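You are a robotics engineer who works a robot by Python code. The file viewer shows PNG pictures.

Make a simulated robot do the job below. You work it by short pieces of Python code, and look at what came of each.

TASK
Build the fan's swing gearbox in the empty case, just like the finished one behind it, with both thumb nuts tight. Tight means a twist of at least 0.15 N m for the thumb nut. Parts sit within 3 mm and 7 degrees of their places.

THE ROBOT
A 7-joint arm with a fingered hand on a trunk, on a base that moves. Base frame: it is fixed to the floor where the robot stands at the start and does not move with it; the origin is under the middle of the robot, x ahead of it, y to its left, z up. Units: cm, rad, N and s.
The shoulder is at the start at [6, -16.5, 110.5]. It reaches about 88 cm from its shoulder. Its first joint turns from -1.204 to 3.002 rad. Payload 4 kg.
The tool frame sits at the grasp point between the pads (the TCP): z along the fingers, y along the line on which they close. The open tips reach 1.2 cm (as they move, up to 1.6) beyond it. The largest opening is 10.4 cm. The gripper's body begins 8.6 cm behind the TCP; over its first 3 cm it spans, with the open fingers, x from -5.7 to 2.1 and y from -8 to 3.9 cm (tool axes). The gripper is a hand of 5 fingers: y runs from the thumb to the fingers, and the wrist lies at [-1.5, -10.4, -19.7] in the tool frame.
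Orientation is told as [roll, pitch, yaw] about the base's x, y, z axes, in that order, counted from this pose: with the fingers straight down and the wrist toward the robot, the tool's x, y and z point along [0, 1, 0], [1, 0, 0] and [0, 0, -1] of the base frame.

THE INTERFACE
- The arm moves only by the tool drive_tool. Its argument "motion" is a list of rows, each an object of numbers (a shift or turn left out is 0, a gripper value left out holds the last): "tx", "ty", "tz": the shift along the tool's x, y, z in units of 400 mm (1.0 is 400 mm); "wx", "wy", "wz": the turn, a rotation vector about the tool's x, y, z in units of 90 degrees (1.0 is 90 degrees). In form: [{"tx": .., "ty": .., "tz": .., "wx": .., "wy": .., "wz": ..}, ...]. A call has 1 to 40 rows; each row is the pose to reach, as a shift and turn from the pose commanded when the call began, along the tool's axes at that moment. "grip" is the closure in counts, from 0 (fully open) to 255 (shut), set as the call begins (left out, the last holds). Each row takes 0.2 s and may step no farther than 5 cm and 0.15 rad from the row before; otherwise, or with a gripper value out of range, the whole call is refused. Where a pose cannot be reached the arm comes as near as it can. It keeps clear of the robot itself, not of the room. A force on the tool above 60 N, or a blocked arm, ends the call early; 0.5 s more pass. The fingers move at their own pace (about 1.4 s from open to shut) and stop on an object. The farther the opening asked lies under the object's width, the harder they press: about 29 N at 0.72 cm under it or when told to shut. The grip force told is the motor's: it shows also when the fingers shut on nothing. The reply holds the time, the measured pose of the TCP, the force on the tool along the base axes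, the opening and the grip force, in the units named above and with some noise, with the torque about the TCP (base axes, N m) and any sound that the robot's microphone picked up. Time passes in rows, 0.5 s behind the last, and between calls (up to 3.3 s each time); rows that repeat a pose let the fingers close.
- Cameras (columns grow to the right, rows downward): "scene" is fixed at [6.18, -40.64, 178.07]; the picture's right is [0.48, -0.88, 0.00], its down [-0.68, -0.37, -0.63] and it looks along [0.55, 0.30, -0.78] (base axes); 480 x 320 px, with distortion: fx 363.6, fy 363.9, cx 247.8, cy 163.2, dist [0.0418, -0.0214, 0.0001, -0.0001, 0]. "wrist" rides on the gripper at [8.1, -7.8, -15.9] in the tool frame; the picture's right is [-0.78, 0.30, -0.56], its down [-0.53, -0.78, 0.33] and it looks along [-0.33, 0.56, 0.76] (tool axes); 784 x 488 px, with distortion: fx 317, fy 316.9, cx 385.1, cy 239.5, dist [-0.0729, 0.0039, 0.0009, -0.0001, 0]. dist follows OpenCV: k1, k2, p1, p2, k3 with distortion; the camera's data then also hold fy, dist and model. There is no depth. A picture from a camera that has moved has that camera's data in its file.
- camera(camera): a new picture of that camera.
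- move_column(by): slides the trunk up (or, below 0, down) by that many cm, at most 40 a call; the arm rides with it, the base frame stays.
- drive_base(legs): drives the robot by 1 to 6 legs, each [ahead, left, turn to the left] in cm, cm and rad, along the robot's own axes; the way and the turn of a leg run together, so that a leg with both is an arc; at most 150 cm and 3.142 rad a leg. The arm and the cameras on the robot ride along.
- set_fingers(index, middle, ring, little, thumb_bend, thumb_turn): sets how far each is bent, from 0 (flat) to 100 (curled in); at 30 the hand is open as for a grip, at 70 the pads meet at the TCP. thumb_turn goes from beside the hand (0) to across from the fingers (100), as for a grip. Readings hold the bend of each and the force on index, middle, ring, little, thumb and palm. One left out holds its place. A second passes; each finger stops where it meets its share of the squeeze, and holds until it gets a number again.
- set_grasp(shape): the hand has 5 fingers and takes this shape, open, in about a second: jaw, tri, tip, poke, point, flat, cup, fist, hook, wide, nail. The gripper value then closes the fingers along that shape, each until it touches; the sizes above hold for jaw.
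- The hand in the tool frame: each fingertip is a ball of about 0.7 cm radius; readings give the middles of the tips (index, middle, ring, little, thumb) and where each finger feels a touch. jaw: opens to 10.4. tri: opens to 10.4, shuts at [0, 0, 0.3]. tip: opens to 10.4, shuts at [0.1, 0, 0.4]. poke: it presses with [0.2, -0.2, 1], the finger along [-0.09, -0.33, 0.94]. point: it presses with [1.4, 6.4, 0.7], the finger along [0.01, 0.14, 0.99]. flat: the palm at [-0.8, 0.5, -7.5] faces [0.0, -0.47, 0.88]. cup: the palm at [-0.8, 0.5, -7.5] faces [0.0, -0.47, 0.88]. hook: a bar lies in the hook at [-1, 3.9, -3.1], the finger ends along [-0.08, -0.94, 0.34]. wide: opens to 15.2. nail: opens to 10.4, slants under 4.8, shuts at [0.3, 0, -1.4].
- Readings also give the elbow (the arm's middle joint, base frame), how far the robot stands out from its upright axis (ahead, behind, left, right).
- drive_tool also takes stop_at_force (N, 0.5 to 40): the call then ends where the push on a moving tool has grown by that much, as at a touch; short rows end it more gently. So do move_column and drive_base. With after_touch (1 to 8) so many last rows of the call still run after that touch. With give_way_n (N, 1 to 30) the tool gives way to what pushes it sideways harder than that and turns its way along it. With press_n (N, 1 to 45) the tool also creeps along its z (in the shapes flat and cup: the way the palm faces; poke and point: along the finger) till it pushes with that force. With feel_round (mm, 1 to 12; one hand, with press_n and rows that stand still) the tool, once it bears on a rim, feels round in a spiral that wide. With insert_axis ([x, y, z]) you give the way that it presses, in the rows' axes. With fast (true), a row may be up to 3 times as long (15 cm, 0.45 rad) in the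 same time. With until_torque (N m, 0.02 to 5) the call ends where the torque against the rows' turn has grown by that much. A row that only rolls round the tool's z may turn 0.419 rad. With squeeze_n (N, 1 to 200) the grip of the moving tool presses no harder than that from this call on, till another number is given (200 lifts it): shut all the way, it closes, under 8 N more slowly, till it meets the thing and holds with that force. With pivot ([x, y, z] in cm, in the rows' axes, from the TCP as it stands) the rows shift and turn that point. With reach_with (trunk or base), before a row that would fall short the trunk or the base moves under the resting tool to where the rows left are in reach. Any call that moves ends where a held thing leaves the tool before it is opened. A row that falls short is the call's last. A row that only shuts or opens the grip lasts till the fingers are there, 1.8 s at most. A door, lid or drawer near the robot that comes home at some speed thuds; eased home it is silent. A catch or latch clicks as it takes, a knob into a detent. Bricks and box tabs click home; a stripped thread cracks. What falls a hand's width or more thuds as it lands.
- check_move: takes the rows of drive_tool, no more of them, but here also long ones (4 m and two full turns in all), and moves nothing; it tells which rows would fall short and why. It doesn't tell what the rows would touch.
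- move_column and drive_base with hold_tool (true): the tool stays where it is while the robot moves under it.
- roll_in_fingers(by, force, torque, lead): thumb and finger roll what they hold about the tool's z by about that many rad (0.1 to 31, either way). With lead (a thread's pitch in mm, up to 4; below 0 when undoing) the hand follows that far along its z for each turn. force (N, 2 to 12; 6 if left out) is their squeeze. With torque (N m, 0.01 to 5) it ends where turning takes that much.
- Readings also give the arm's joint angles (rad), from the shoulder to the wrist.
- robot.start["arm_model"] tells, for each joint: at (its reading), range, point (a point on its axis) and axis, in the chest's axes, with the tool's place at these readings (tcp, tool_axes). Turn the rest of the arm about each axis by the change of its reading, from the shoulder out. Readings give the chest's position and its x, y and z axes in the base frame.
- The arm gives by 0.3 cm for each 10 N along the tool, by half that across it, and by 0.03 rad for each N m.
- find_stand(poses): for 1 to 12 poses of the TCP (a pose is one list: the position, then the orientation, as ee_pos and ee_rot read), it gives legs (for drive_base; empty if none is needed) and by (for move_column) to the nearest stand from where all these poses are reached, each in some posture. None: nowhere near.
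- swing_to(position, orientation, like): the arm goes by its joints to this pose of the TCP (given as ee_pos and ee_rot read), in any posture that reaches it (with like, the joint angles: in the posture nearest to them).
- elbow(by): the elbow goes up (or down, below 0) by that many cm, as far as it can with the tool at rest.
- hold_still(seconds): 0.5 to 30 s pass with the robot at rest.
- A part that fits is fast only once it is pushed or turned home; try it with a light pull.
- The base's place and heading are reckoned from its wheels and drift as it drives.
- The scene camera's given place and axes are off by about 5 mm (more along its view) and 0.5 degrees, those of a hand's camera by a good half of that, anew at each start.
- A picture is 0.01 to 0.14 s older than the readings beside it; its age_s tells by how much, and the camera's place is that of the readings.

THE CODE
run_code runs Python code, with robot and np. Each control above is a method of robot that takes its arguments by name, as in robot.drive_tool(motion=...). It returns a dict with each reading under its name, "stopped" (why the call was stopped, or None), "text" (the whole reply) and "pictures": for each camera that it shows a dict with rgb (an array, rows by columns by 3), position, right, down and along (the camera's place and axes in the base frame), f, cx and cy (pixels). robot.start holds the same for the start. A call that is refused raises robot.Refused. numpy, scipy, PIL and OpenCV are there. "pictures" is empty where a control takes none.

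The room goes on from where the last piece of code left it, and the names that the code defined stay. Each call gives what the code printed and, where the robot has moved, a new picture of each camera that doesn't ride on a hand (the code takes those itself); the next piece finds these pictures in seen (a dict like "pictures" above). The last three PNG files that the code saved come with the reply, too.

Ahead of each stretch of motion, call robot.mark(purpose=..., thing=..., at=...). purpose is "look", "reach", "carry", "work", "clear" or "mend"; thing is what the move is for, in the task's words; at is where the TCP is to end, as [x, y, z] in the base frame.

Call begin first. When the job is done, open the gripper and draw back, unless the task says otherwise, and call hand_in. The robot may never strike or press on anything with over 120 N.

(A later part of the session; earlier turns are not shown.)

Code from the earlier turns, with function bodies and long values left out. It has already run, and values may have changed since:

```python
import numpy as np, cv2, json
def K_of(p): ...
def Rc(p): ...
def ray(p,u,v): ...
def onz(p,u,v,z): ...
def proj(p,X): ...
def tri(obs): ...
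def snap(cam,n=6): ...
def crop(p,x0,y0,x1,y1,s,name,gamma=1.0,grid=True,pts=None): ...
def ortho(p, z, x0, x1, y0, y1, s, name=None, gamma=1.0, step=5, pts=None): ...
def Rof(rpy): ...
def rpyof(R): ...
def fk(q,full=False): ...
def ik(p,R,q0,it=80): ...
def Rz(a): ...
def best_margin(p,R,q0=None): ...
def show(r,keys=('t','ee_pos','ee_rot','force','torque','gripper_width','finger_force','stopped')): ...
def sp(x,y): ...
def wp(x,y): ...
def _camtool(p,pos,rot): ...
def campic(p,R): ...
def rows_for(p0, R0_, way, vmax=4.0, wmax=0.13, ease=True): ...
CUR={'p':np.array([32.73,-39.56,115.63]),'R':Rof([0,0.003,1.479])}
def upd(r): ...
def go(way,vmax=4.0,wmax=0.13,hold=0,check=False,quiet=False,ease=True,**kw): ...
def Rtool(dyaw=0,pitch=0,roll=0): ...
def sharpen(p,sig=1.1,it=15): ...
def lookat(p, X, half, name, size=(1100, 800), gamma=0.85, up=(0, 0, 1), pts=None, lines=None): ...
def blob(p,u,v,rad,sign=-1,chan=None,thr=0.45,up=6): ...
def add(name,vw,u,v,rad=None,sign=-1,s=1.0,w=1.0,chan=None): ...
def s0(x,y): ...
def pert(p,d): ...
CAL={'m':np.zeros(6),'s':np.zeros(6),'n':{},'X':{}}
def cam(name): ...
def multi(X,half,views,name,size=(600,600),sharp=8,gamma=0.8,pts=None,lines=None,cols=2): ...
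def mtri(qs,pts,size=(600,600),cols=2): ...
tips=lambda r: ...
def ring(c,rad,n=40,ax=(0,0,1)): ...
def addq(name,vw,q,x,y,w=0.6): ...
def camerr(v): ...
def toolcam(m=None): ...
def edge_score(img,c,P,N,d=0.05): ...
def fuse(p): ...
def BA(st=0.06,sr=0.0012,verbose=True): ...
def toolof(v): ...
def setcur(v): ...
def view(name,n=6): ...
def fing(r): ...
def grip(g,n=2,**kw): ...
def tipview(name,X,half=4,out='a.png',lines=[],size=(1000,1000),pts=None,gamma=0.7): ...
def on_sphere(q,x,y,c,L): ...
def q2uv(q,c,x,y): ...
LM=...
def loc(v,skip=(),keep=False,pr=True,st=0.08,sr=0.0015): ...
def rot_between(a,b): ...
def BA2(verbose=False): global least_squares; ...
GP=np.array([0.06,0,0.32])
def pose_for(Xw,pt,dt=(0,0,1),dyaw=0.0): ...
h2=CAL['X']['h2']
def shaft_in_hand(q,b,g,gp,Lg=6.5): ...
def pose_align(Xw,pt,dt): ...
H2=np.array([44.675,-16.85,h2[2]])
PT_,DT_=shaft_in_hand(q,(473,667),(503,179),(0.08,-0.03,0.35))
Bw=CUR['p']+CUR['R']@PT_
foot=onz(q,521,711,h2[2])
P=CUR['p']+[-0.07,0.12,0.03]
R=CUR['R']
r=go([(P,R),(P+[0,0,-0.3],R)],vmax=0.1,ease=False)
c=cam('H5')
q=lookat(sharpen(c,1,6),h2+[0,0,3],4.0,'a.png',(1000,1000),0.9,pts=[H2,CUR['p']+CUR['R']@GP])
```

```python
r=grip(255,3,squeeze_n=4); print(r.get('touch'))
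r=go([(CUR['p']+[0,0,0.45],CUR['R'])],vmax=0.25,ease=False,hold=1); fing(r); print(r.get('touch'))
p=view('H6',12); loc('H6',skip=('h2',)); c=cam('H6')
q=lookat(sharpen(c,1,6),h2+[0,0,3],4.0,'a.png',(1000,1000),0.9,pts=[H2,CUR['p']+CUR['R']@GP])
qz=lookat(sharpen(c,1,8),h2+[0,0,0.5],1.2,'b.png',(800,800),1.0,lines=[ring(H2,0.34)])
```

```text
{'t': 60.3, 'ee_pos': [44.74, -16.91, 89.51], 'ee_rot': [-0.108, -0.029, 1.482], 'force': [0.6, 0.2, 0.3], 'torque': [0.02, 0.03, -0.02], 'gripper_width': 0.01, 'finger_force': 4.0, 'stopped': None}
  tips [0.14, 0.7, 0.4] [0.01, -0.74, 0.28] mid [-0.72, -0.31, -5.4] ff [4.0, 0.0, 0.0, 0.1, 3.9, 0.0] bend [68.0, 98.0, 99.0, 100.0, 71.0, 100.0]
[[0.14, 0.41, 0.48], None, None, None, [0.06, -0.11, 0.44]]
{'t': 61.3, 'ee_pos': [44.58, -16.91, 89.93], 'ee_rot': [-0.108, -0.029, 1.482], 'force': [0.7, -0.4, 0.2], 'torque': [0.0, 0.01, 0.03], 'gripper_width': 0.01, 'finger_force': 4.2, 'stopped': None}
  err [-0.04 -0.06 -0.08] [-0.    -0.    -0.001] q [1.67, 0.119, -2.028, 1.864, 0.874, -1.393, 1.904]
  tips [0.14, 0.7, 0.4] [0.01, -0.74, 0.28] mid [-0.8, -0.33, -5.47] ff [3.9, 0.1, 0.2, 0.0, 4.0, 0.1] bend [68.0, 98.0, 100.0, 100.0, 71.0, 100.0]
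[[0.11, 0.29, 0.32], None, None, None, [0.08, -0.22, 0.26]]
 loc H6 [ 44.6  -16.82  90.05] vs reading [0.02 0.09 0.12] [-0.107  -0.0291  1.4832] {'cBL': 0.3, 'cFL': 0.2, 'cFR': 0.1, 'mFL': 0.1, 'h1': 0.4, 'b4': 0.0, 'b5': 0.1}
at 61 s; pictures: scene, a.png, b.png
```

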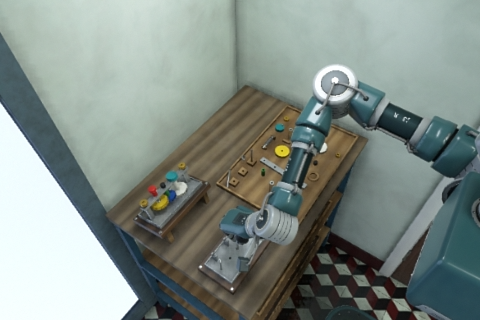

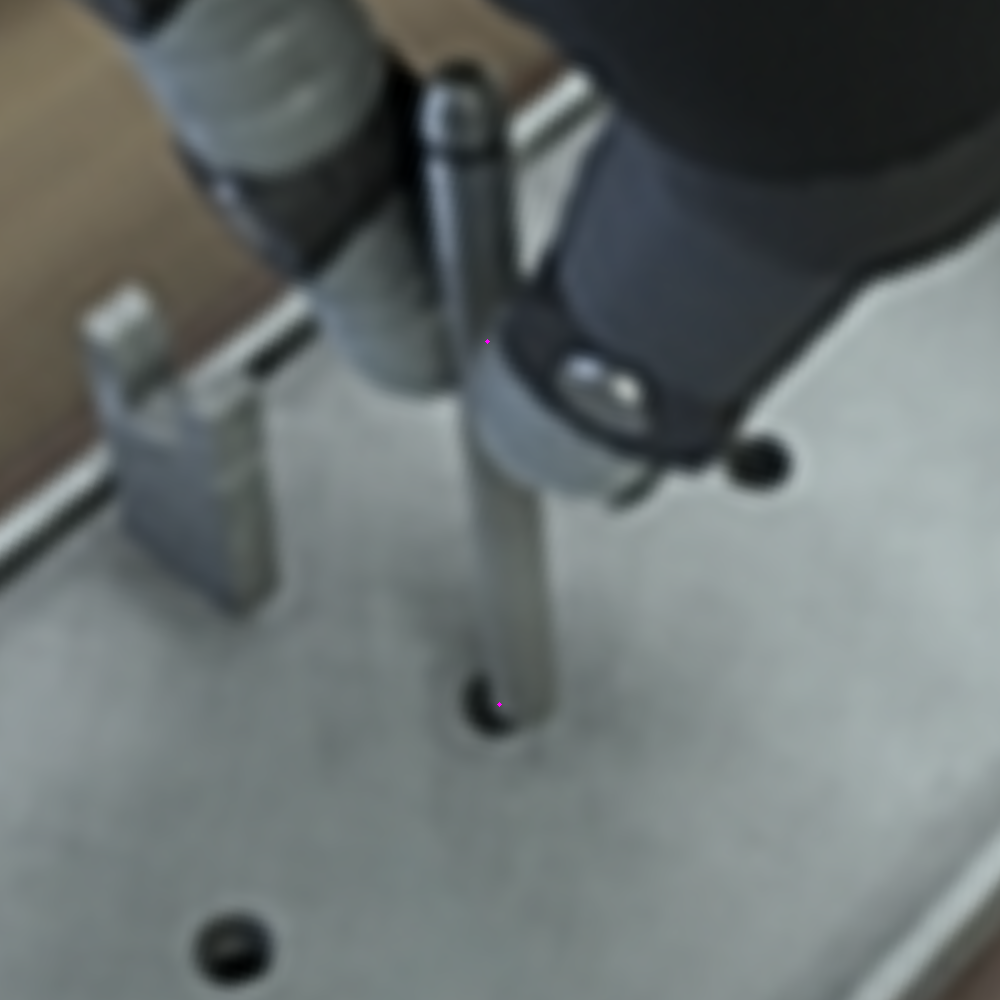

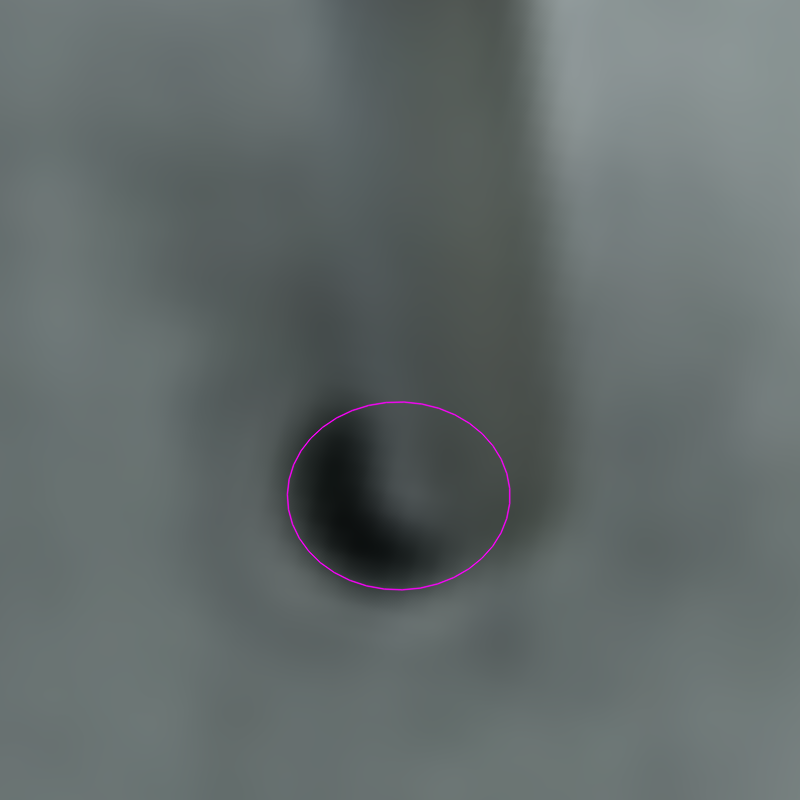

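```python
def z2q(qz,q,x,y): return proj(q,np.array(qz['position'])+ray(qz,x,y)*20)[0]
PT_,DT_=shaft_in_hand(q,z2q(qz,q,472,468),(463,123),(0.09,0.03,0.33))
Hs=onz(qz,394,498,h2[2]); print('hole',Hs)
P,R=pose_align(Hs+[0,0,0.2],PT_,DT_)
r=go([(P,R)],vmax=0.3,wmax=0.03,hold=1); fing(r); print(r.get('touch'))
p=view('H7',12); loc('H7',skip=('h2',)); c=cam('H7'); Bw=CUR['p']+CUR['R']@PT_; print(Bw)
q=lookat(sharpen(c,1,6),h2+[0,0,3],4.0,'a.png',(1000,1000),0.9,pts=[H2,CUR['p']+CUR['R']@GP])
qz=lookat(sharpen(c,1,8),h2+[0,0,0.5],1.2,'b.png',(800,800),1.0,lines=[ring(Hs,0.34),ring(Bw,0.3)])
```

```text
res [-0.6  0.7 -0.1  0. ] bottom [ 44.52 -17.22  85.35] axis [-0.011 -0.094 -0.995] grip->bottom 4.38 tool [ 0.54 -0.54  4.65] [ 0.108 -0.124  0.986]
hole [ 44.65773054 -16.84651238  84.67403465]
{'t': 62.6, 'ee_pos': [44.6, -16.97, 89.62], 'ee_rot': [-0.109, -0.129, 1.483], 'force': [-0.2, -0.3, -0.1], 'torque': [0.0, -0.03, -0.01], 'gripper_width': 0.01, 'finger_force': 4.0, 'stopped': None}
  err [-0.08 -0.08  0.04] [ 0.005  0.    -0.   ] q [1.607, 0.115, -2.033, 1.894, 0.724, -1.48, 1.967]
  tips [0.14, 0.7, 0.4] [0.01, -0.74, 0.28] mid [-0.8, -0.33, -5.47] ff [4.0, 0.0, 0.0, 0.1, 4.0, 0.1] bend [68.0, 98.0, 100.0, 100.0, 71.0, 100.0]
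[[0.13, 0.32, 0.4], None, None, None, [0.18, -0.17, 0.27]]
 loc H7 [ 44.63 -16.87  89.59] vs reading [ 0.03  0.1  -0.03] [-0.108  -0.1272  1.4834] {'cBL': 0.4, 'cFL': 0.4, 'cFR': 0.1, 'mFL': 0.1, 'h1': 0.3, 'b4': 0.1}
[ 44.60212273 -16.81316598  84.88293601]
at 63 s; pictures: scene, a.png, b.png
```

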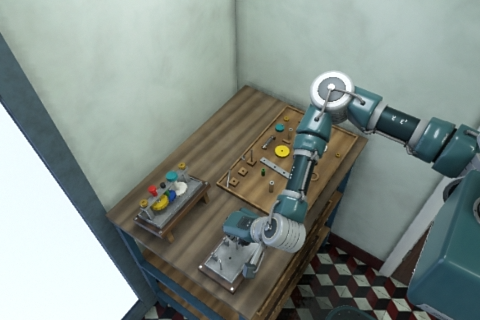

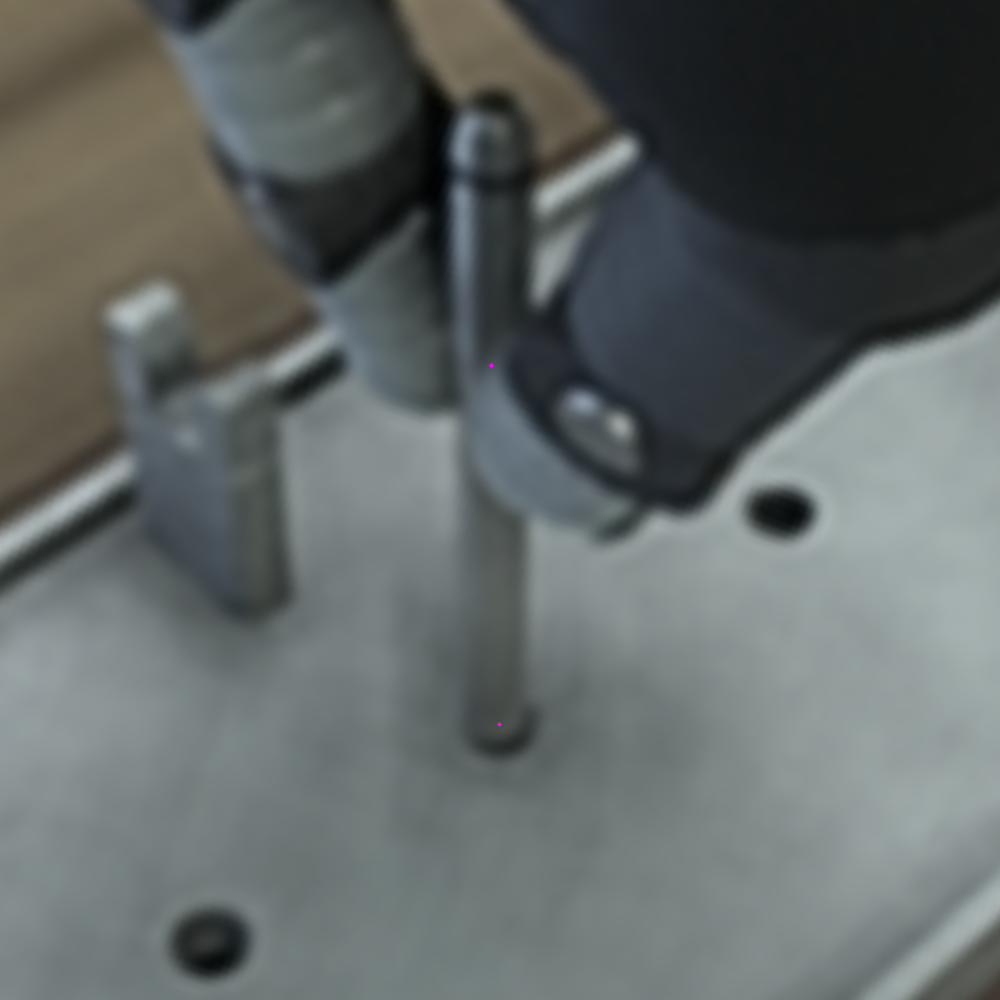

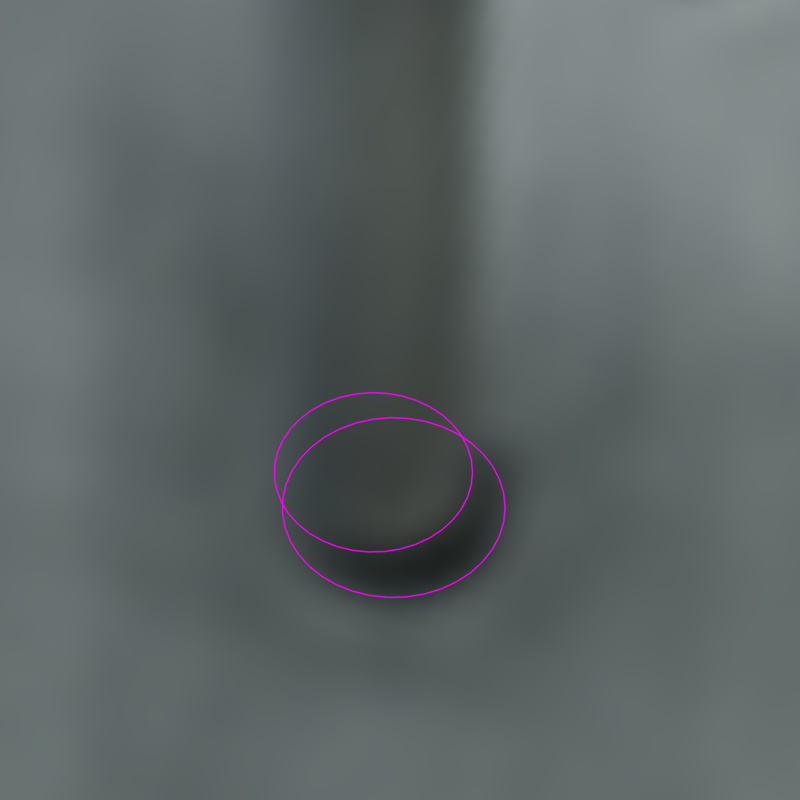

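```python
P=CUR['p']+0.06*np.array(qz['right']); R=CUR['R']
r=go([(P,R),(P+[0,0,-0.75],R)],vmax=0.15,ease=False,stop_at_force=3); fing(r); print(r.get('touch'))
p=view('H8',8); loc('H8',skip=('h2',)); c=cam('H8'); Bw=CUR['p']+CUR['R']@PT_; print(Bw)
q=lookat(sharpen(c,1,6),h2+[0,0,3],4.0,'a.png',(800,800),0.9,pts=[H2,CUR['p']+CUR['R']@GP])
```

```text
{'t': 64.2, 'ee_pos': [44.85, -16.96, 88.75], 'ee_rot': [-0.109, -0.127, 1.483], 'force': [0.1, -0.3, -0.3], 'torque': [0.01, 0.01, -0.02], 'gripper_width': 0.01, 'finger_force': 3.9, 'stopped': None}
  err [ 0.18 -0.04 -0.09] [-0.    -0.001 -0.001] q [1.592, 0.113, -2.044, 1.888, 0.707, -1.477, 1.974]
  tips [0.14, 0.7, 0.4] [0.01, -0.74, 0.28] mid [-0.8, -0.33, -5.47] ff [3.9, 0.0, 0.1, 0.0, 4.0, 0.0] bend [68.0, 98.0, 100.0, 100.0, 71.0, 100.0]
[[0.12, 0.24, 0.45], None, None, None, [0.07, -0.23, 0.26]]
 loc H8 [ 44.7  -16.99  88.76] vs reading [-0.15 -0.03  0.01] [-0.1081 -0.1259  1.4828] {'cBL': 0.2, 'cFL': 0.4, 'cFR': 0.0, 'mFL': 0.2, 'h1': 0.3, 'b4': 0.1}
[ 44.67310632 -16.93109834  84.04828995]
at 64 s; pictures: scene, a.png
```

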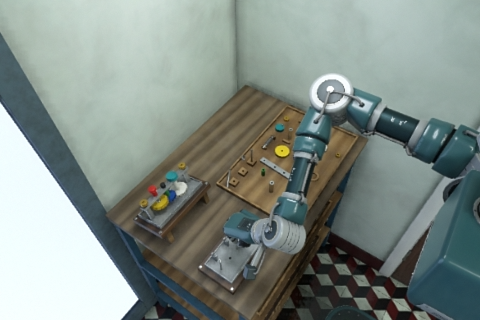

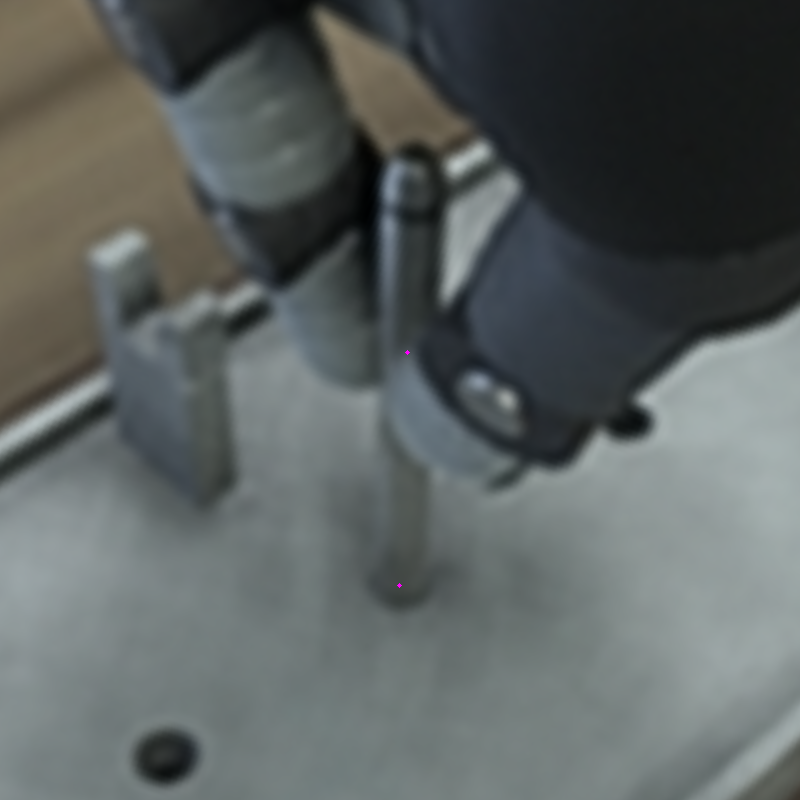

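```python
robot.mark(purpose='work',thing='the second shaft',at=[44.67,-16.9,88.3])
P=CUR['p']+[-0.02,0.06,-0.9]; R=CUR['R']
r=go([(P,R)],vmax=0.12,ease=False,stop_at_force=3.5); fing(r); print(r['text'])
p=view('H9',8); loc('H9',skip=('h2',)); c=cam('H9'); Bw=CUR['p']+CUR['R']@PT_; print(Bw)
q=lookat(sharpen(c,1,6),h2+[0,0,3],4.0,'a.png',(800,800),0.9,pts=[H2,CUR['p']+CUR['R']@GP,CUR['p']+CUR['R']@(PT_-6.5*DT_)])
```

```text
{'t': 66.2, 'ee_pos': [44.63, -16.87, 87.9], 'ee_rot': [-0.109, -0.127, 1.483], 'force': [0.1, 0.6, 1.0], 'torque': [0.01, 0.0, -0.01], 'gripper_width': 0.14, 'finger_force': 4.2, 'stopped': None}
  err [-0.05  0.06  0.04] [ 0.001 -0.001  0.   ] q [1.567, 0.129, -2.011, 1.888, 0.693, -1.499, 1.944]
  tips [0.16, 0.49, 0.32] [0.08, -0.5, 0.26] mid [-0.8, -0.33, -5.47] ff [2.9, 0.0, 0.1, 0.1, 2.7, 0.0] bend [71.0, 98.0, 100.0, 100.0, 71.0, 100.0]
t: 66.2
ee_pos: [44.63, -16.87, 87.9]
ee_rot: [-0.109, -0.127, 1.483]
force: [0.1, 0.6, 1.0]
torque: [0.01, 0.0, -0.01]
gripper_width: 0.14
finger_force: 4.2
shape: tip
bend: [71.0, 98.0, 100.0, 100.0, 71.0, 100.0]
finger forces: [2.9, 0.0, 0.1, 0.1, 2.7, 0.0]
fingertips: [[0.16, 0.49, 0.32], [-0.8, -0.33, -5.47], [-2.54, -0.63, -6.21], [-3.65, -0.56, -6.74], [0.08, -0.5, 0.26]]
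touch: [[0.22, 0.24, 0.35], -, -, -, [0.11, -0.31, 0.3]]
joint angles: [1.567, 0.129, -2.011, 1.888, 0.693, -1.499, 1.944]
elbow: [71.91, -28.14, 119.54]
joints allow a turn about the tool's z of: [1.396, -1.396]
trunk travel left (down, up): [-71.1, 19.9]
robot x, y, heading: [49.46, -66.47, 1.48]
stands out: [51.8, 24.0, 24.0, 26.1]
chest position: [49.48, -65.89, 120.47]
chest axes: [[0.0932, 0.9956, -0.0026], [-0.9956, 0.0932, 0.0009], [0.0012, 0.0025, 1.0]]
 loc H9 [ 44.68 -16.9   88.  ] vs reading [ 0.05 -0.03  0.1 ] [-0.1082 -0.1271  1.4825] {'cBL': 0.2, 'cFL': 0.4, 'cFR': 0.1, 'mFL': 0.1, 'h1': 0.5}
[ 44.65303797 -16.83637653  83.28617669]
at 66 s; pictures: scene, a.png
```

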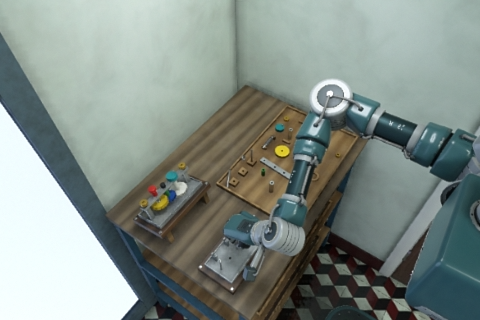

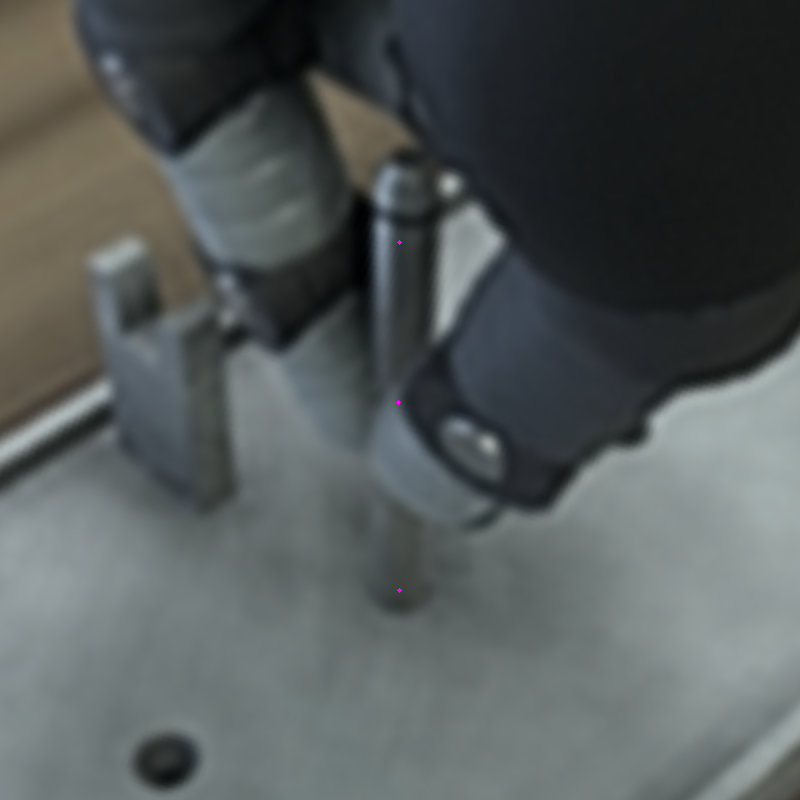

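```python
robot.mark(purpose='clear',thing='the second shaft',at=[44.7,-16.9,93.5])
r=grip(205,2)
p=view('H10',8); loc('H10',skip=('h2',)); c=cam('H10')
q10=lookat(sharpen(c,1,6),h2+[0,0,3],4.0,'a.png',(800,800),0.9,pts=[Hs+[0,0,z] for z in(0,5,5.5,6,6.5)])
r=go([(CUR['p']+[0,0,3.6],CUR['R']),(CUR['p']+[2.5,0.5,7],Rtool(0,-0.05))],vmax=2.2)
p=view('H11',8); loc('H11',skip=('h2',),keep=True); c=cam('H11')
q11=lookat(sharpen(c,1,6),h2+[0,0,3],4.0,'b.png',(800,800),0.9,pts=[Hs+[0,0,z] for z in(0,5,5.5,6,6.5)])
```

```text
{'t': 67.9, 'ee_pos': [44.76, -16.91, 87.93], 'ee_rot': [-0.109, -0.127, 1.483], 'force': [-0.4, 0.6, 0.7], 'torque': [-0.01, -0.03, 0.01], 'gripper_width': 2.28, 'finger_force': 0.0, 'stopped': None}
  tips [0.09, 1.68, 0.36] [-0.01, -1.76, 0.26] mid [-0.84, -0.4, -4.68] ff [0.0, 0.1, 0.1, 0.0, 0.1, 0.0] bend [62.0, 93.0, 95.0, 96.0, 61.0, 100.0]
 loc H10 [ 44.69 -16.91  87.94] vs reading [-0.07 -0.    0.01] [-0.1078 -0.1261  1.4829] {'cBL': 0.3, 'cFL': 0.3, 'cFR': 0.1, 'mFL': 0.0, 'h1': 0.5}
{'t': 69.4, 'ee_pos': [47.2, -16.36, 94.9], 'ee_rot': [-0.002, -0.048, 1.478], 'force': [-0.1, 0.2, -0.4], 'torque': [-0.02, 0.01, 0.0], 'gripper_width': 2.33, 'finger_force': 0.1, 'stopped': None}
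  err [ 0.01  0.05 -0.04] [-0.002 -0.002 -0.002] q [1.688, 0.318, -1.874, 2.005, 0.859, -1.417, 1.831]
 loc H11 [ 47.19 -16.37  94.95] vs reading [-0.01 -0.01  0.05] [-0.0014 -0.0489  1.4778] {'cBL': 0.3, 'cFL': 0.2, 'cFR': 0.0, 'mFL': 0.2, 'h1': 0.1, 'h3': 0.1, 'b3': 0.2, 'b4': 0.1, 'b5': 0.1, 'spA': 0.7}
at 69 s; pictures: scene, a.png, b.png
```

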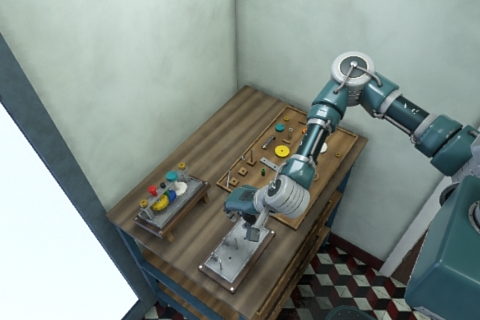

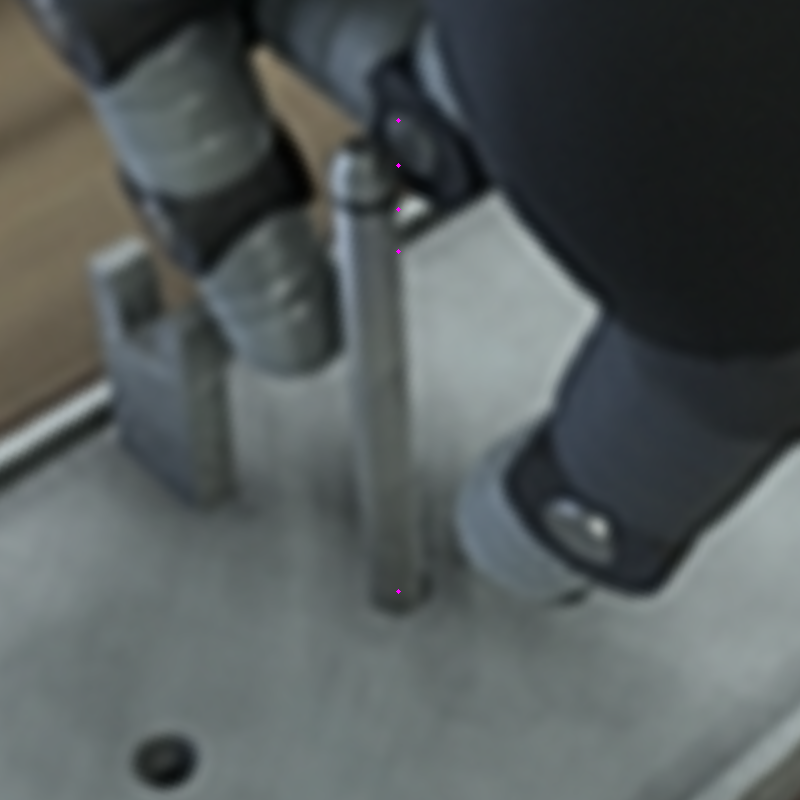

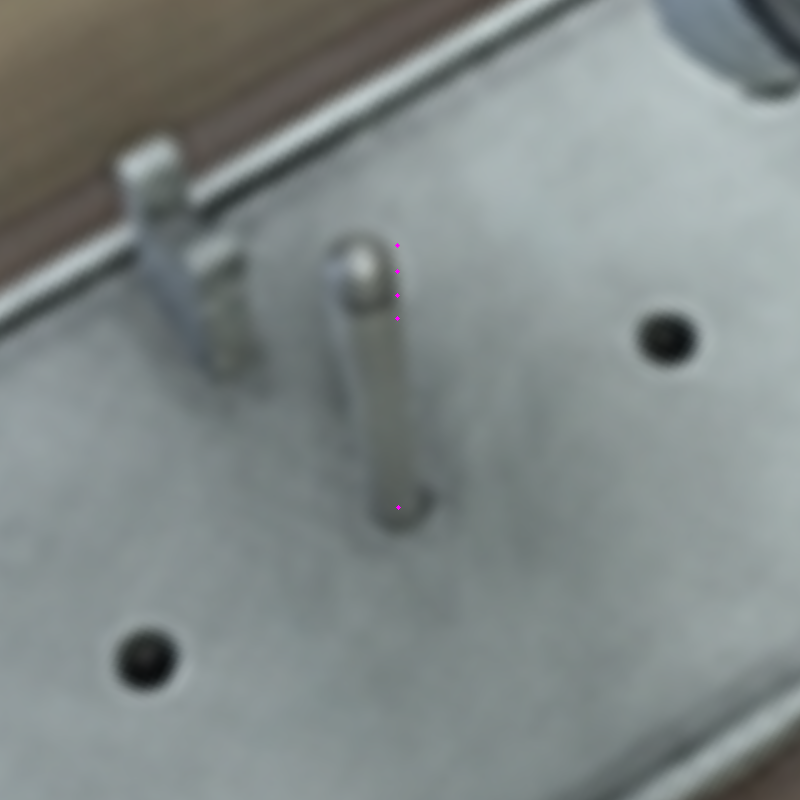

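```python
BA2()
s3=CAL['X']['s3b']; print(s3)
robot.mark(purpose='reach',thing='the third shaft',at=[74.5,-6.0,87.9])
RG=Rtool(0,-0.08); GP=np.array([0.08,0.0,0.33])
G=np.array([s3[0],s3[1],87.6])-RG@GP
setcur('H11')
r=go([(G+[-8,-2,8],RG),(G+[-1,0,5.5],RG),(G+[0,0,3.5],RG),(G,RG)],vmax=3.2,grip=200); fing(r)
p=view('I1'); loc('I1',keep=True); c=cam('I1'); T=CUR['p']+p['tips']@CUR['R'].T
q=lookat(sharpen(c,1,6),s3+[0,0,3],4.0,'a.png',(1000,1000),0.7,lines=[np.array([s3,s3+[0,0,5.5]]),ring(s3,0.35)]+[ring(t,0.7,40,t-c['position']) for t in T[[0,4]]])
print('shaft in tool',CUR['R'].T@(np.array([s3[0],s3[1],CUR['p'][2]-0.33])-CUR['p']))
```

```text
mount [-0.0721  0.1779  0.6829 -0.0041  0.0021 -0.001 ] sd [0.0356 0.0365 0.0592 0.0014 0.0014 0.0019]
scene [-0.183 -0.446  1.289 -0.007  0.012  0.016]
[74.45148392 -6.01784253 83.94039388]
{'t': 72.3, 'ee_pos': [74.53, -6.08, 87.74], 'ee_rot': [-0.001, -0.075, 1.481], 'force': [-0.2, 1.0, -0.9], 'torque': [0.0, 0.0, -0.02], 'gripper_width': 2.5, 'finger_force': 0.2, 'stopped': None}
  err [ 0.   -0.03 -0.19] [-0.005 -0.001  0.001] q [1.595, 0.871, -2.012, 1.714, 0.745, -0.789, 1.309]
  tips [0.02, 1.84, 0.34] [0.02, -1.87, 0.37] mid [-0.84, -0.4, -4.68] ff [0.0, 0.1, 0.0, 0.0, 0.1, 0.0] bend [61.0, 93.0, 95.0, 96.0, 61.0, 100.0]
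 loc I1 [74.48 -6.04 87.83] vs reading [-0.05  0.04  0.09] [ 0.0013 -0.0761  1.4789] {'mFR': 0.1, 'b2': 0.1, 'yel': 0.1}
shaft in tool [ 0.03489751 -0.00176829  0.33086797]
at 72 s; pictures: scene, a.png
```

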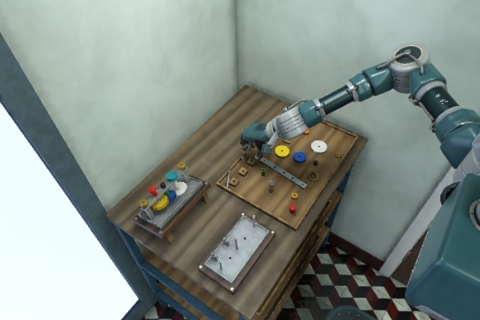

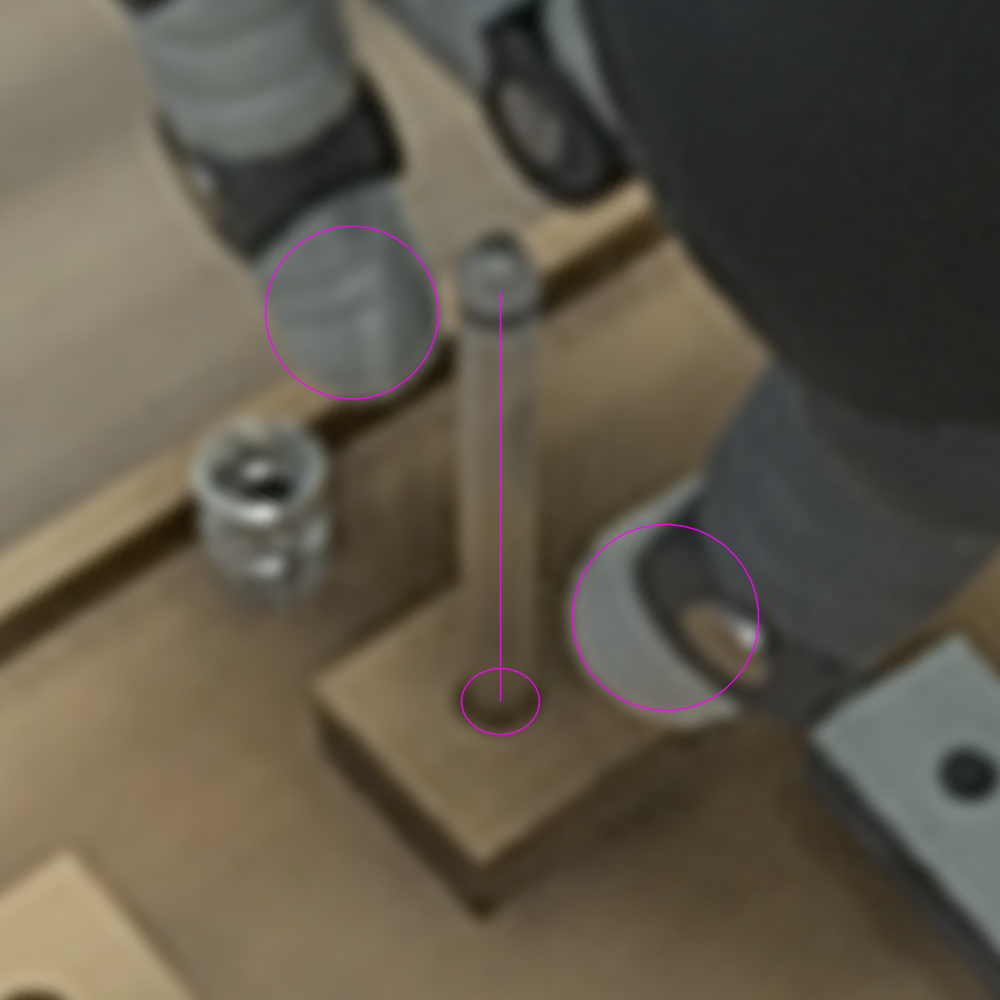

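```python
r=go([(CUR['p']+CUR['R']@np.array([-0.04,0,0]),CUR['R'])],hold=2,grip=244,squeeze_n=4,quiet=True); fing(r); print(r.get('touch'),r['gripper_width'])
t=r.get('touch')
ok=t is not None and t[0] is not None and t[4] is not None and abs((t[0][0]+t[4][0])/2-0.08)<0.15
if ok:
    r=grip(255,2,squeeze_n=4); print(r.get('touch'))
p=view('I2'); loc('I2'); c=cam('I2'); T=CUR['p']+p['tips']@CUR['R'].T
q=lookat(sharpen(c,1,6),s3+[0,0,3],4.0,'a.png',(800,800),0.7,lines=[np.array([s3,s3+[0,0,5.5]]),ring(s3,0.35)])
```

```text
tips [0.08, 0.71, 0.41] [0.01, -0.97, 0.24] mid [-0.91, -0.31, -5.46] ff [2.2, 0.0, 0.0, 0.0, 2.2, 0.1] bend [69.0, 97.0, 99.0, 100.0, 67.0, 100.0]
[[0.08, 0.22, 0.41], None, None, None, [0.06, -0.43, 0.28]] 0.46
{'t': 75.2, 'ee_pos': [74.52, -6.06, 87.79], 'ee_rot': [0.0, -0.078, 1.48], 'force': [-0.3, 0.1, 0.8], 'torque': [-0.02, 0.03, -0.01], 'gripper_width': 0.3, 'finger_force': 3.8, 'stopped': None}
  tips [0.25, 0.75, 0.38] [-0.02, -1.0, 0.31] mid [-0.84, -0.31, -5.51] ff [3.0, 0.0, 0.1, 0.0, 2.9, 0.0] bend [68.0, 98.0, 99.0, 100.0, 68.0, 100.0]
[[0.12, 0.27, 0.36], None, None, None, [0.13, -0.47, 0.31]]
 loc I2 [74.47 -6.04 87.9 ] vs reading [-0.05  0.02  0.11] [ 0.0014 -0.0776  1.4788] {'mFR': 0.1, 'b2': 0.1, 'yel': 0.1}
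at 75 s; pictures: scene, a.png
```

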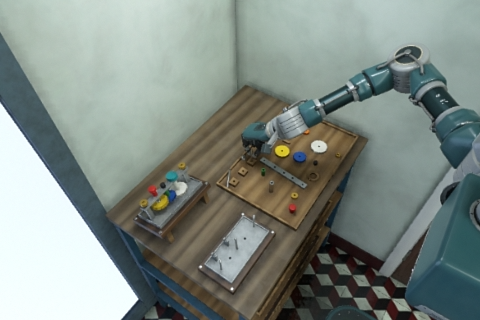

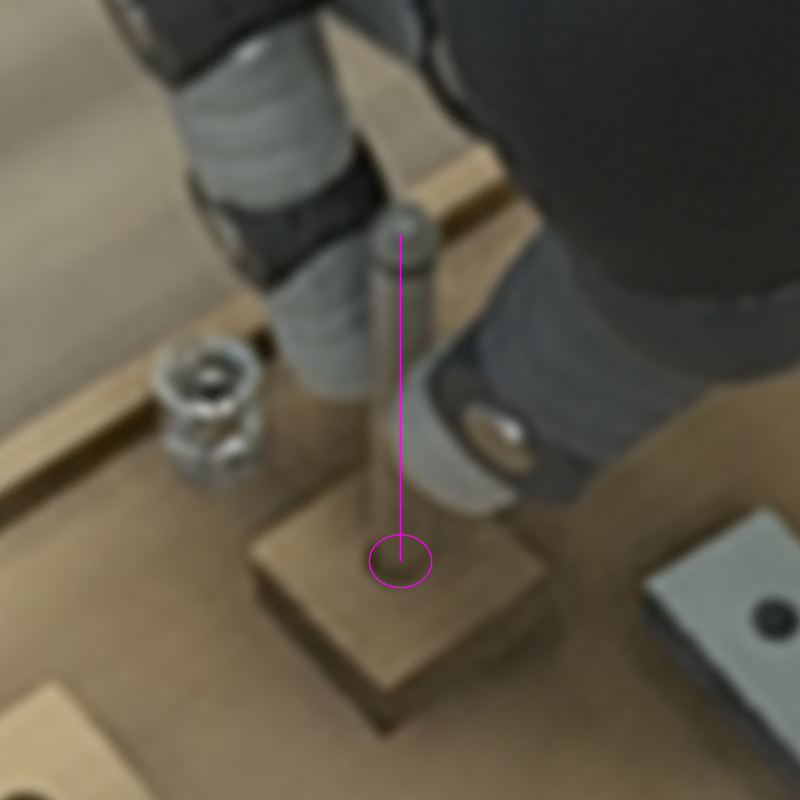

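```python
h1=CAL['X']['h1']; h2=CAL['X']['h2']; h3=CAL['X']['h3']; print(h1,h2,h3)
PT_=CUR['R'].T@(np.array([s3[0],s3[1]-0.03,82.92])-CUR['p']); DT_=CUR['R'].T@np.array([0,0,-1.]); print(PT_,DT_)
R=CUR['R']; P=h1+[0,0,0.7]-R@PT_
robot.mark(purpose='carry',thing='the third shaft',at=np.round(P-[0,0,1.4],1).tolist())
r=go([(CUR['p']+[0,0,2.0],R)],vmax=1.0,quiet=True); fing(r)
if r['finger forces'][0]>1.5:
    r=go([(CUR['p']+[-3,-1,6.0],R),(P+[12,-0.5,8.0],R),(P+[2.5,0,7.5],R),(P+[0,0,5],R),(P,R)],vmax=3.0); fing(r); print(r.get('touch'))
LM.pop('h2')
p=view('I3',10); loc('I3',skip=('h1',),keep=True); c=cam('I3'); Bw=CUR['p']+CUR['R']@PT_; print(Bw)
q=lookat(sharpen(c,1,6),h1+[0,0,3],4.0,'a.png',(1000,1000),0.9,pts=[h1,CUR['p']+CUR['R']@GP,CUR['p']+CUR['R']@(PT_-6.5*DT_)])
qz=lookat(sharpen(c,1,8),h1+[0,0,0.5],1.2,'b.png',(800,800),1.0,lines=[ring(h1,0.34),ring(Bw,0.3)])
```

```text
[ 41.43247302 -16.4146946   84.56392652] [ 44.70675533 -16.82535996  84.56520554] [ 48.36449614 -17.28373941  84.56714683]
[ 0.01394084 -0.39910072  4.96487066] [-0.00138573 -0.07754368  0.99698799]
  tips [0.12, 0.8, 0.38] [-0.02, -1.0, 0.31] mid [-0.84, -0.31, -5.51] ff [3.1, 0.0, 0.1, 0.0, 3.1, 0.0] bend [68.0, 98.0, 99.0, 100.0, 68.0, 100.0]
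{'t': 80.2, 'ee_pos': [41.38, -16.62, 90.41], 'ee_rot': [0.005, -0.082, 1.48], 'force': [0.3, -0.7, -0.2], 'torque': [0.03, 0.0, -0.01], 'gripper_width': 0.33, 'finger_force': 3.8, 'stopped': None}
  err [-0.07 -0.22  0.17] [0.005 0.003 0.002] q [1.583, 0.127, -1.923, 1.871, 0.752, -1.436, 1.934]
  tips [0.12, 0.8, 0.38] [0.02, -0.95, 0.24] mid [-0.84, -0.31, -5.51] ff [3.2, 0.0, 0.1, 0.0, 3.2, 0.0] bend [68.0, 98.0, 100.0, 100.0, 68.0, 100.0]
[[0.1, 0.24, 0.41], None, None, None, [0.12, -0.27, 0.32]]
 loc I3 [ 41.36 -16.47  90.26] vs reading [-0.02  0.15 -0.15] [ 0.0048 -0.0811  1.4791] {'cBL': 0.2, 'cFL': 0.0, 'cFR': 0.0, 'mFL': 0.1}
[ 41.32084644 -16.46207002  85.27529915]
at 80 s; pictures: scene, a.png, b.png
```

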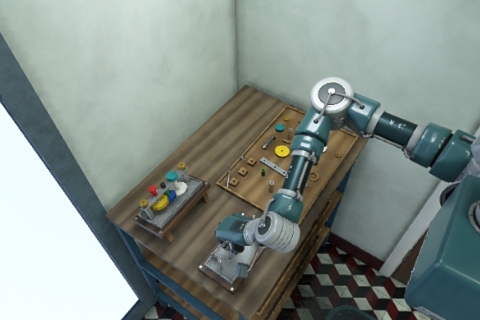

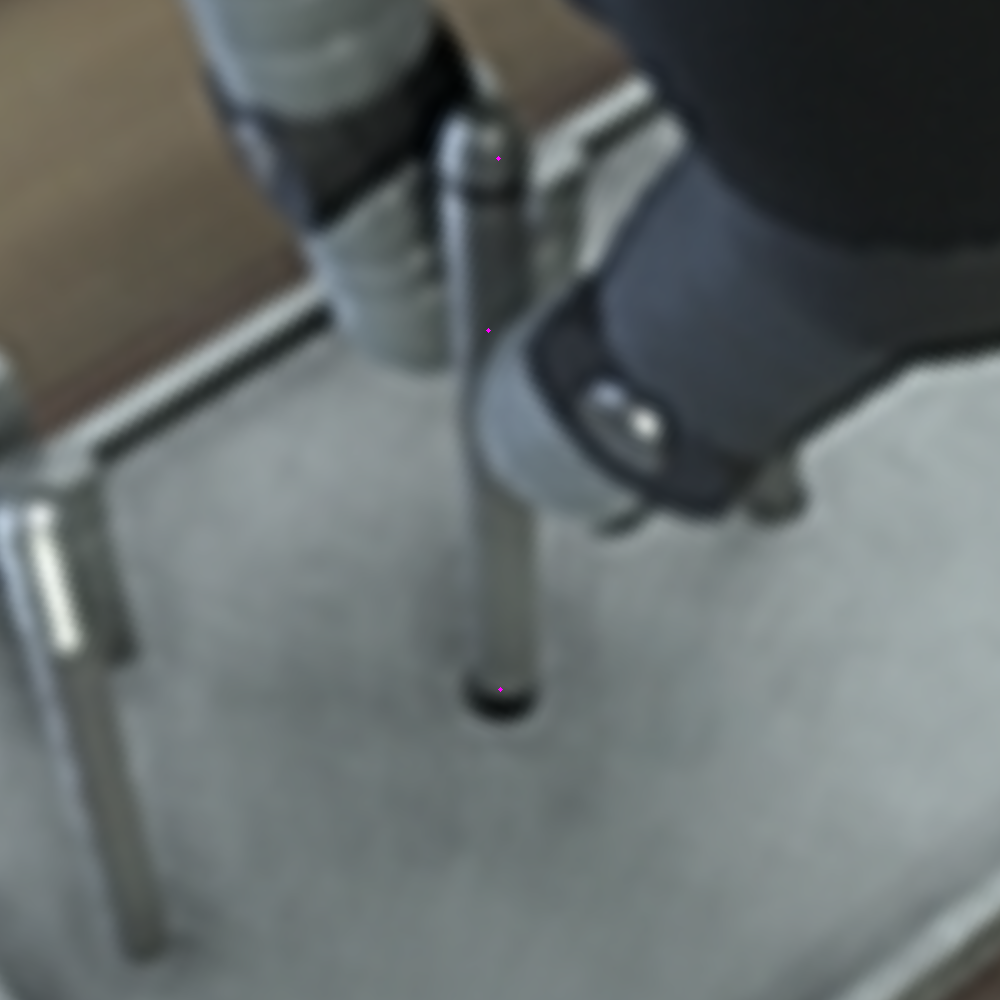

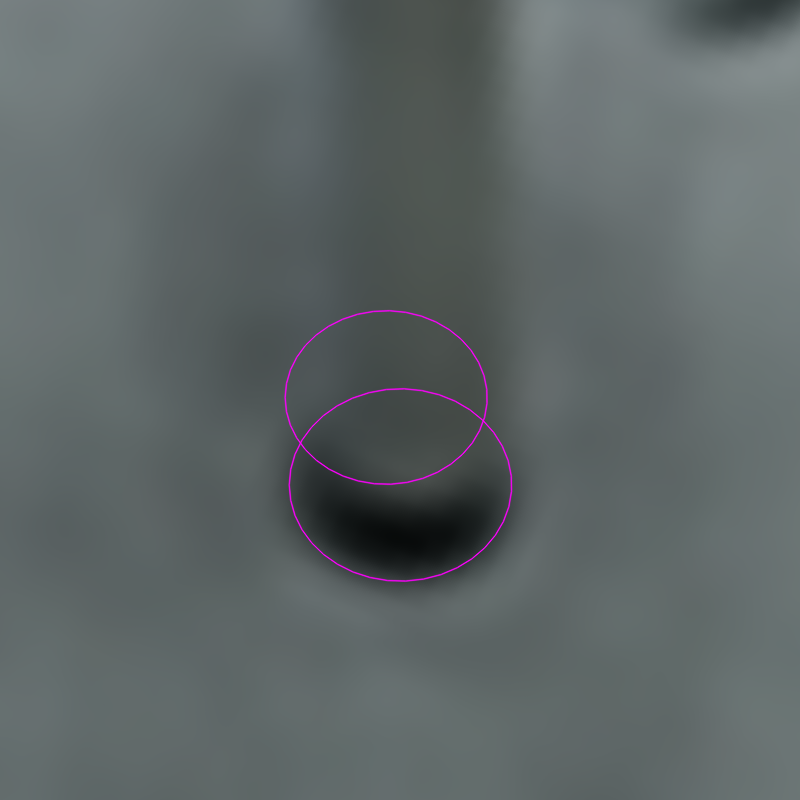

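```python
PT_,DT_=shaft_in_hand(q,z2q(qz,q,420,412),(484,166),(0.10,-0.04,0.35))
ZF=84.62
Hs=onz(qz,402,487,ZF); print('hole',Hs)
P,R=pose_align(Hs+[0,0,0.2],PT_,DT_)
r=go([(P,R)],vmax=0.3,wmax=0.03,hold=1); fing(r); print(r.get('touch'))
p=view('I4',12); loc('I4',skip=('h1',)); c=cam('I4'); Bw=CUR['p']+CUR['R']@PT_; print(Bw)
qz=lookat(sharpen(c,1,8),h1+[0,0,0.5],1.2,'b.png',(800,800),1.0,lines=[ring(Hs,0.34),ring(Bw,0.3)])
```

```text
res [-0.4  0.4 -0.  -0. ] bottom [ 41.36 -16.57  85.26] axis [ 0.019 -0.017 -1.   ] grip->bottom 4.65 tool [-0.03 -0.5   4.97] [-0.025 -0.096  0.995]
hole [ 41.40472136 -16.44941832  84.62      ]
{'t': 81.1, 'ee_pos': [41.54, -16.58, 89.72], 'ee_rot': [0.022, -0.096, 1.478], 'force': [-1.6, 1.0, 0.2], 'torque': [-0.02, -0.03, 0.02], 'gripper_width': 0.33, 'finger_force': 4.0, 'stopped': None}
  err [ 0.04 -0.14 -0.1 ] [-0.001 -0.003  0.   ] q [1.559, 0.134, -1.946, 1.873, 0.698, -1.421, 1.963]
  tips [0.12, 0.8, 0.38] [0.02, -0.95, 0.24] mid [-0.84, -0.31, -5.51] ff [3.1, 0.0, 0.0, 0.0, 3.2, 0.0] bend [68.0, 98.0, 100.0, 100.0, 68.0, 100.0]
[[0.06, 0.25, 0.31], None, None, None, [0.09, -0.33, 0.33]]
 loc I4 [ 41.5  -16.45  89.75] vs reading [-0.04  0.13  0.03] [ 0.0211 -0.0964  1.4776] {'cBL': 0.2, 'cFL': 0.1, 'cFR': 0.0, 'mFL': 0.1}
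[ 41.42296482 -16.46251417  84.75258758]
at 81 s; pictures: scene, b.png
```

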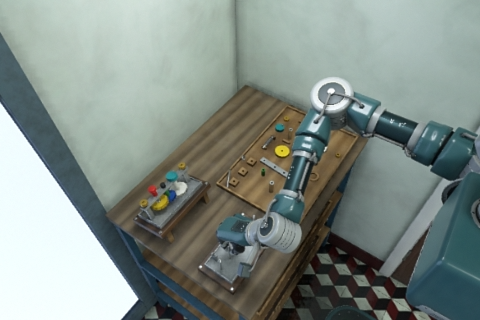

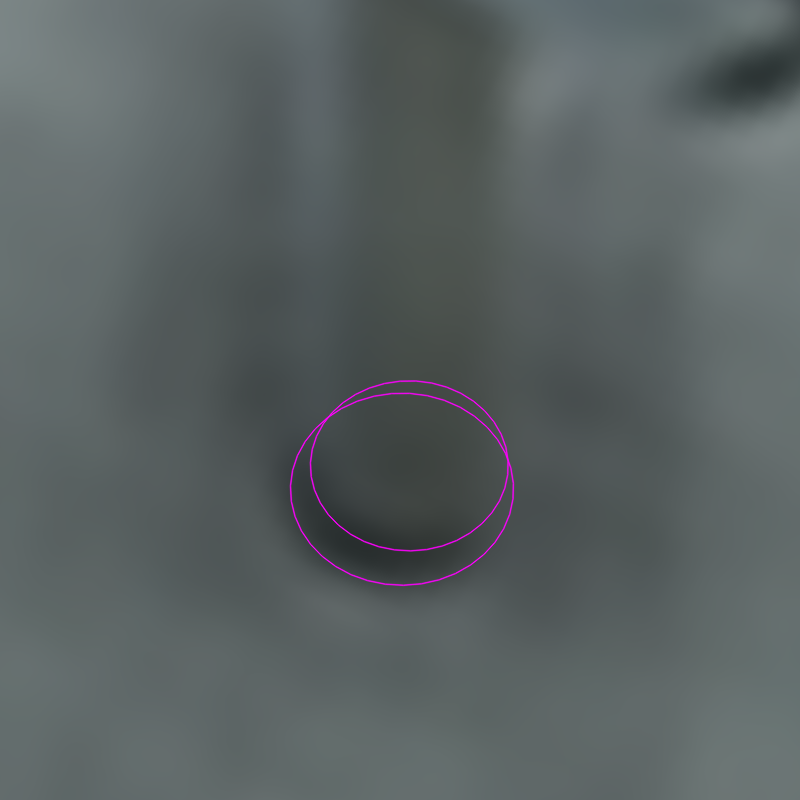

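```python
P=CUR['p']-0.035*np.array(qz['right']); R=CUR['R']
r=go([(P,R),(P+[0,0,-0.85],R)],vmax=0.17,ease=False,stop_at_force=3); fing(r); print(r.get('touch'))
p=view('I5',8); loc('I5',skip=('h1',)); c=cam('I5'); Bw=CUR['p']+CUR['R']@PT_; print(Bw)
q=lookat(sharpen(c,1,6),h1+[0,0,3],4.0,'a.png',(800,800),0.9,pts=[Hs,CUR['p']+CUR['R']@(PT_-6.5*DT_)])
```

```text
{'t': 82.7, 'ee_pos': [41.43, -16.45, 88.98], 'ee_rot': [0.023, -0.097, 1.475], 'force': [0.0, -0.2, -0.3], 'torque': [0.0, 0.01, 0.01], 'gripper_width': 0.33, 'finger_force': 4.3, 'stopped': None}
  err [-0.04 -0.02  0.08] [ 0.001  0.002 -0.002] q [1.543, 0.131, -1.955, 1.862, 0.682, -1.415, 1.969]
  tips [0.12, 0.8, 0.38] [0.02, -0.95, 0.24] mid [-0.84, -0.31, -5.51] ff [3.1, 0.0, 0.0, 0.1, 3.2, 0.1] bend [68.0, 98.0, 100.0, 100.0, 68.0, 100.0]
[[0.16, 0.35, 0.39], None, None, None, [0.13, -0.31, 0.33]]
 loc I5 [ 41.48 -16.43  89.  ] vs reading [0.05 0.02 0.02] [ 0.0226 -0.0957  1.4767] {'cBL': 0.1, 'cFL': 0.1, 'cFR': 0.1, 'mFL': 0.1}
[ 41.39774047 -16.44706227  84.0010635 ]
at 83 s; pictures: scene, a.png
```

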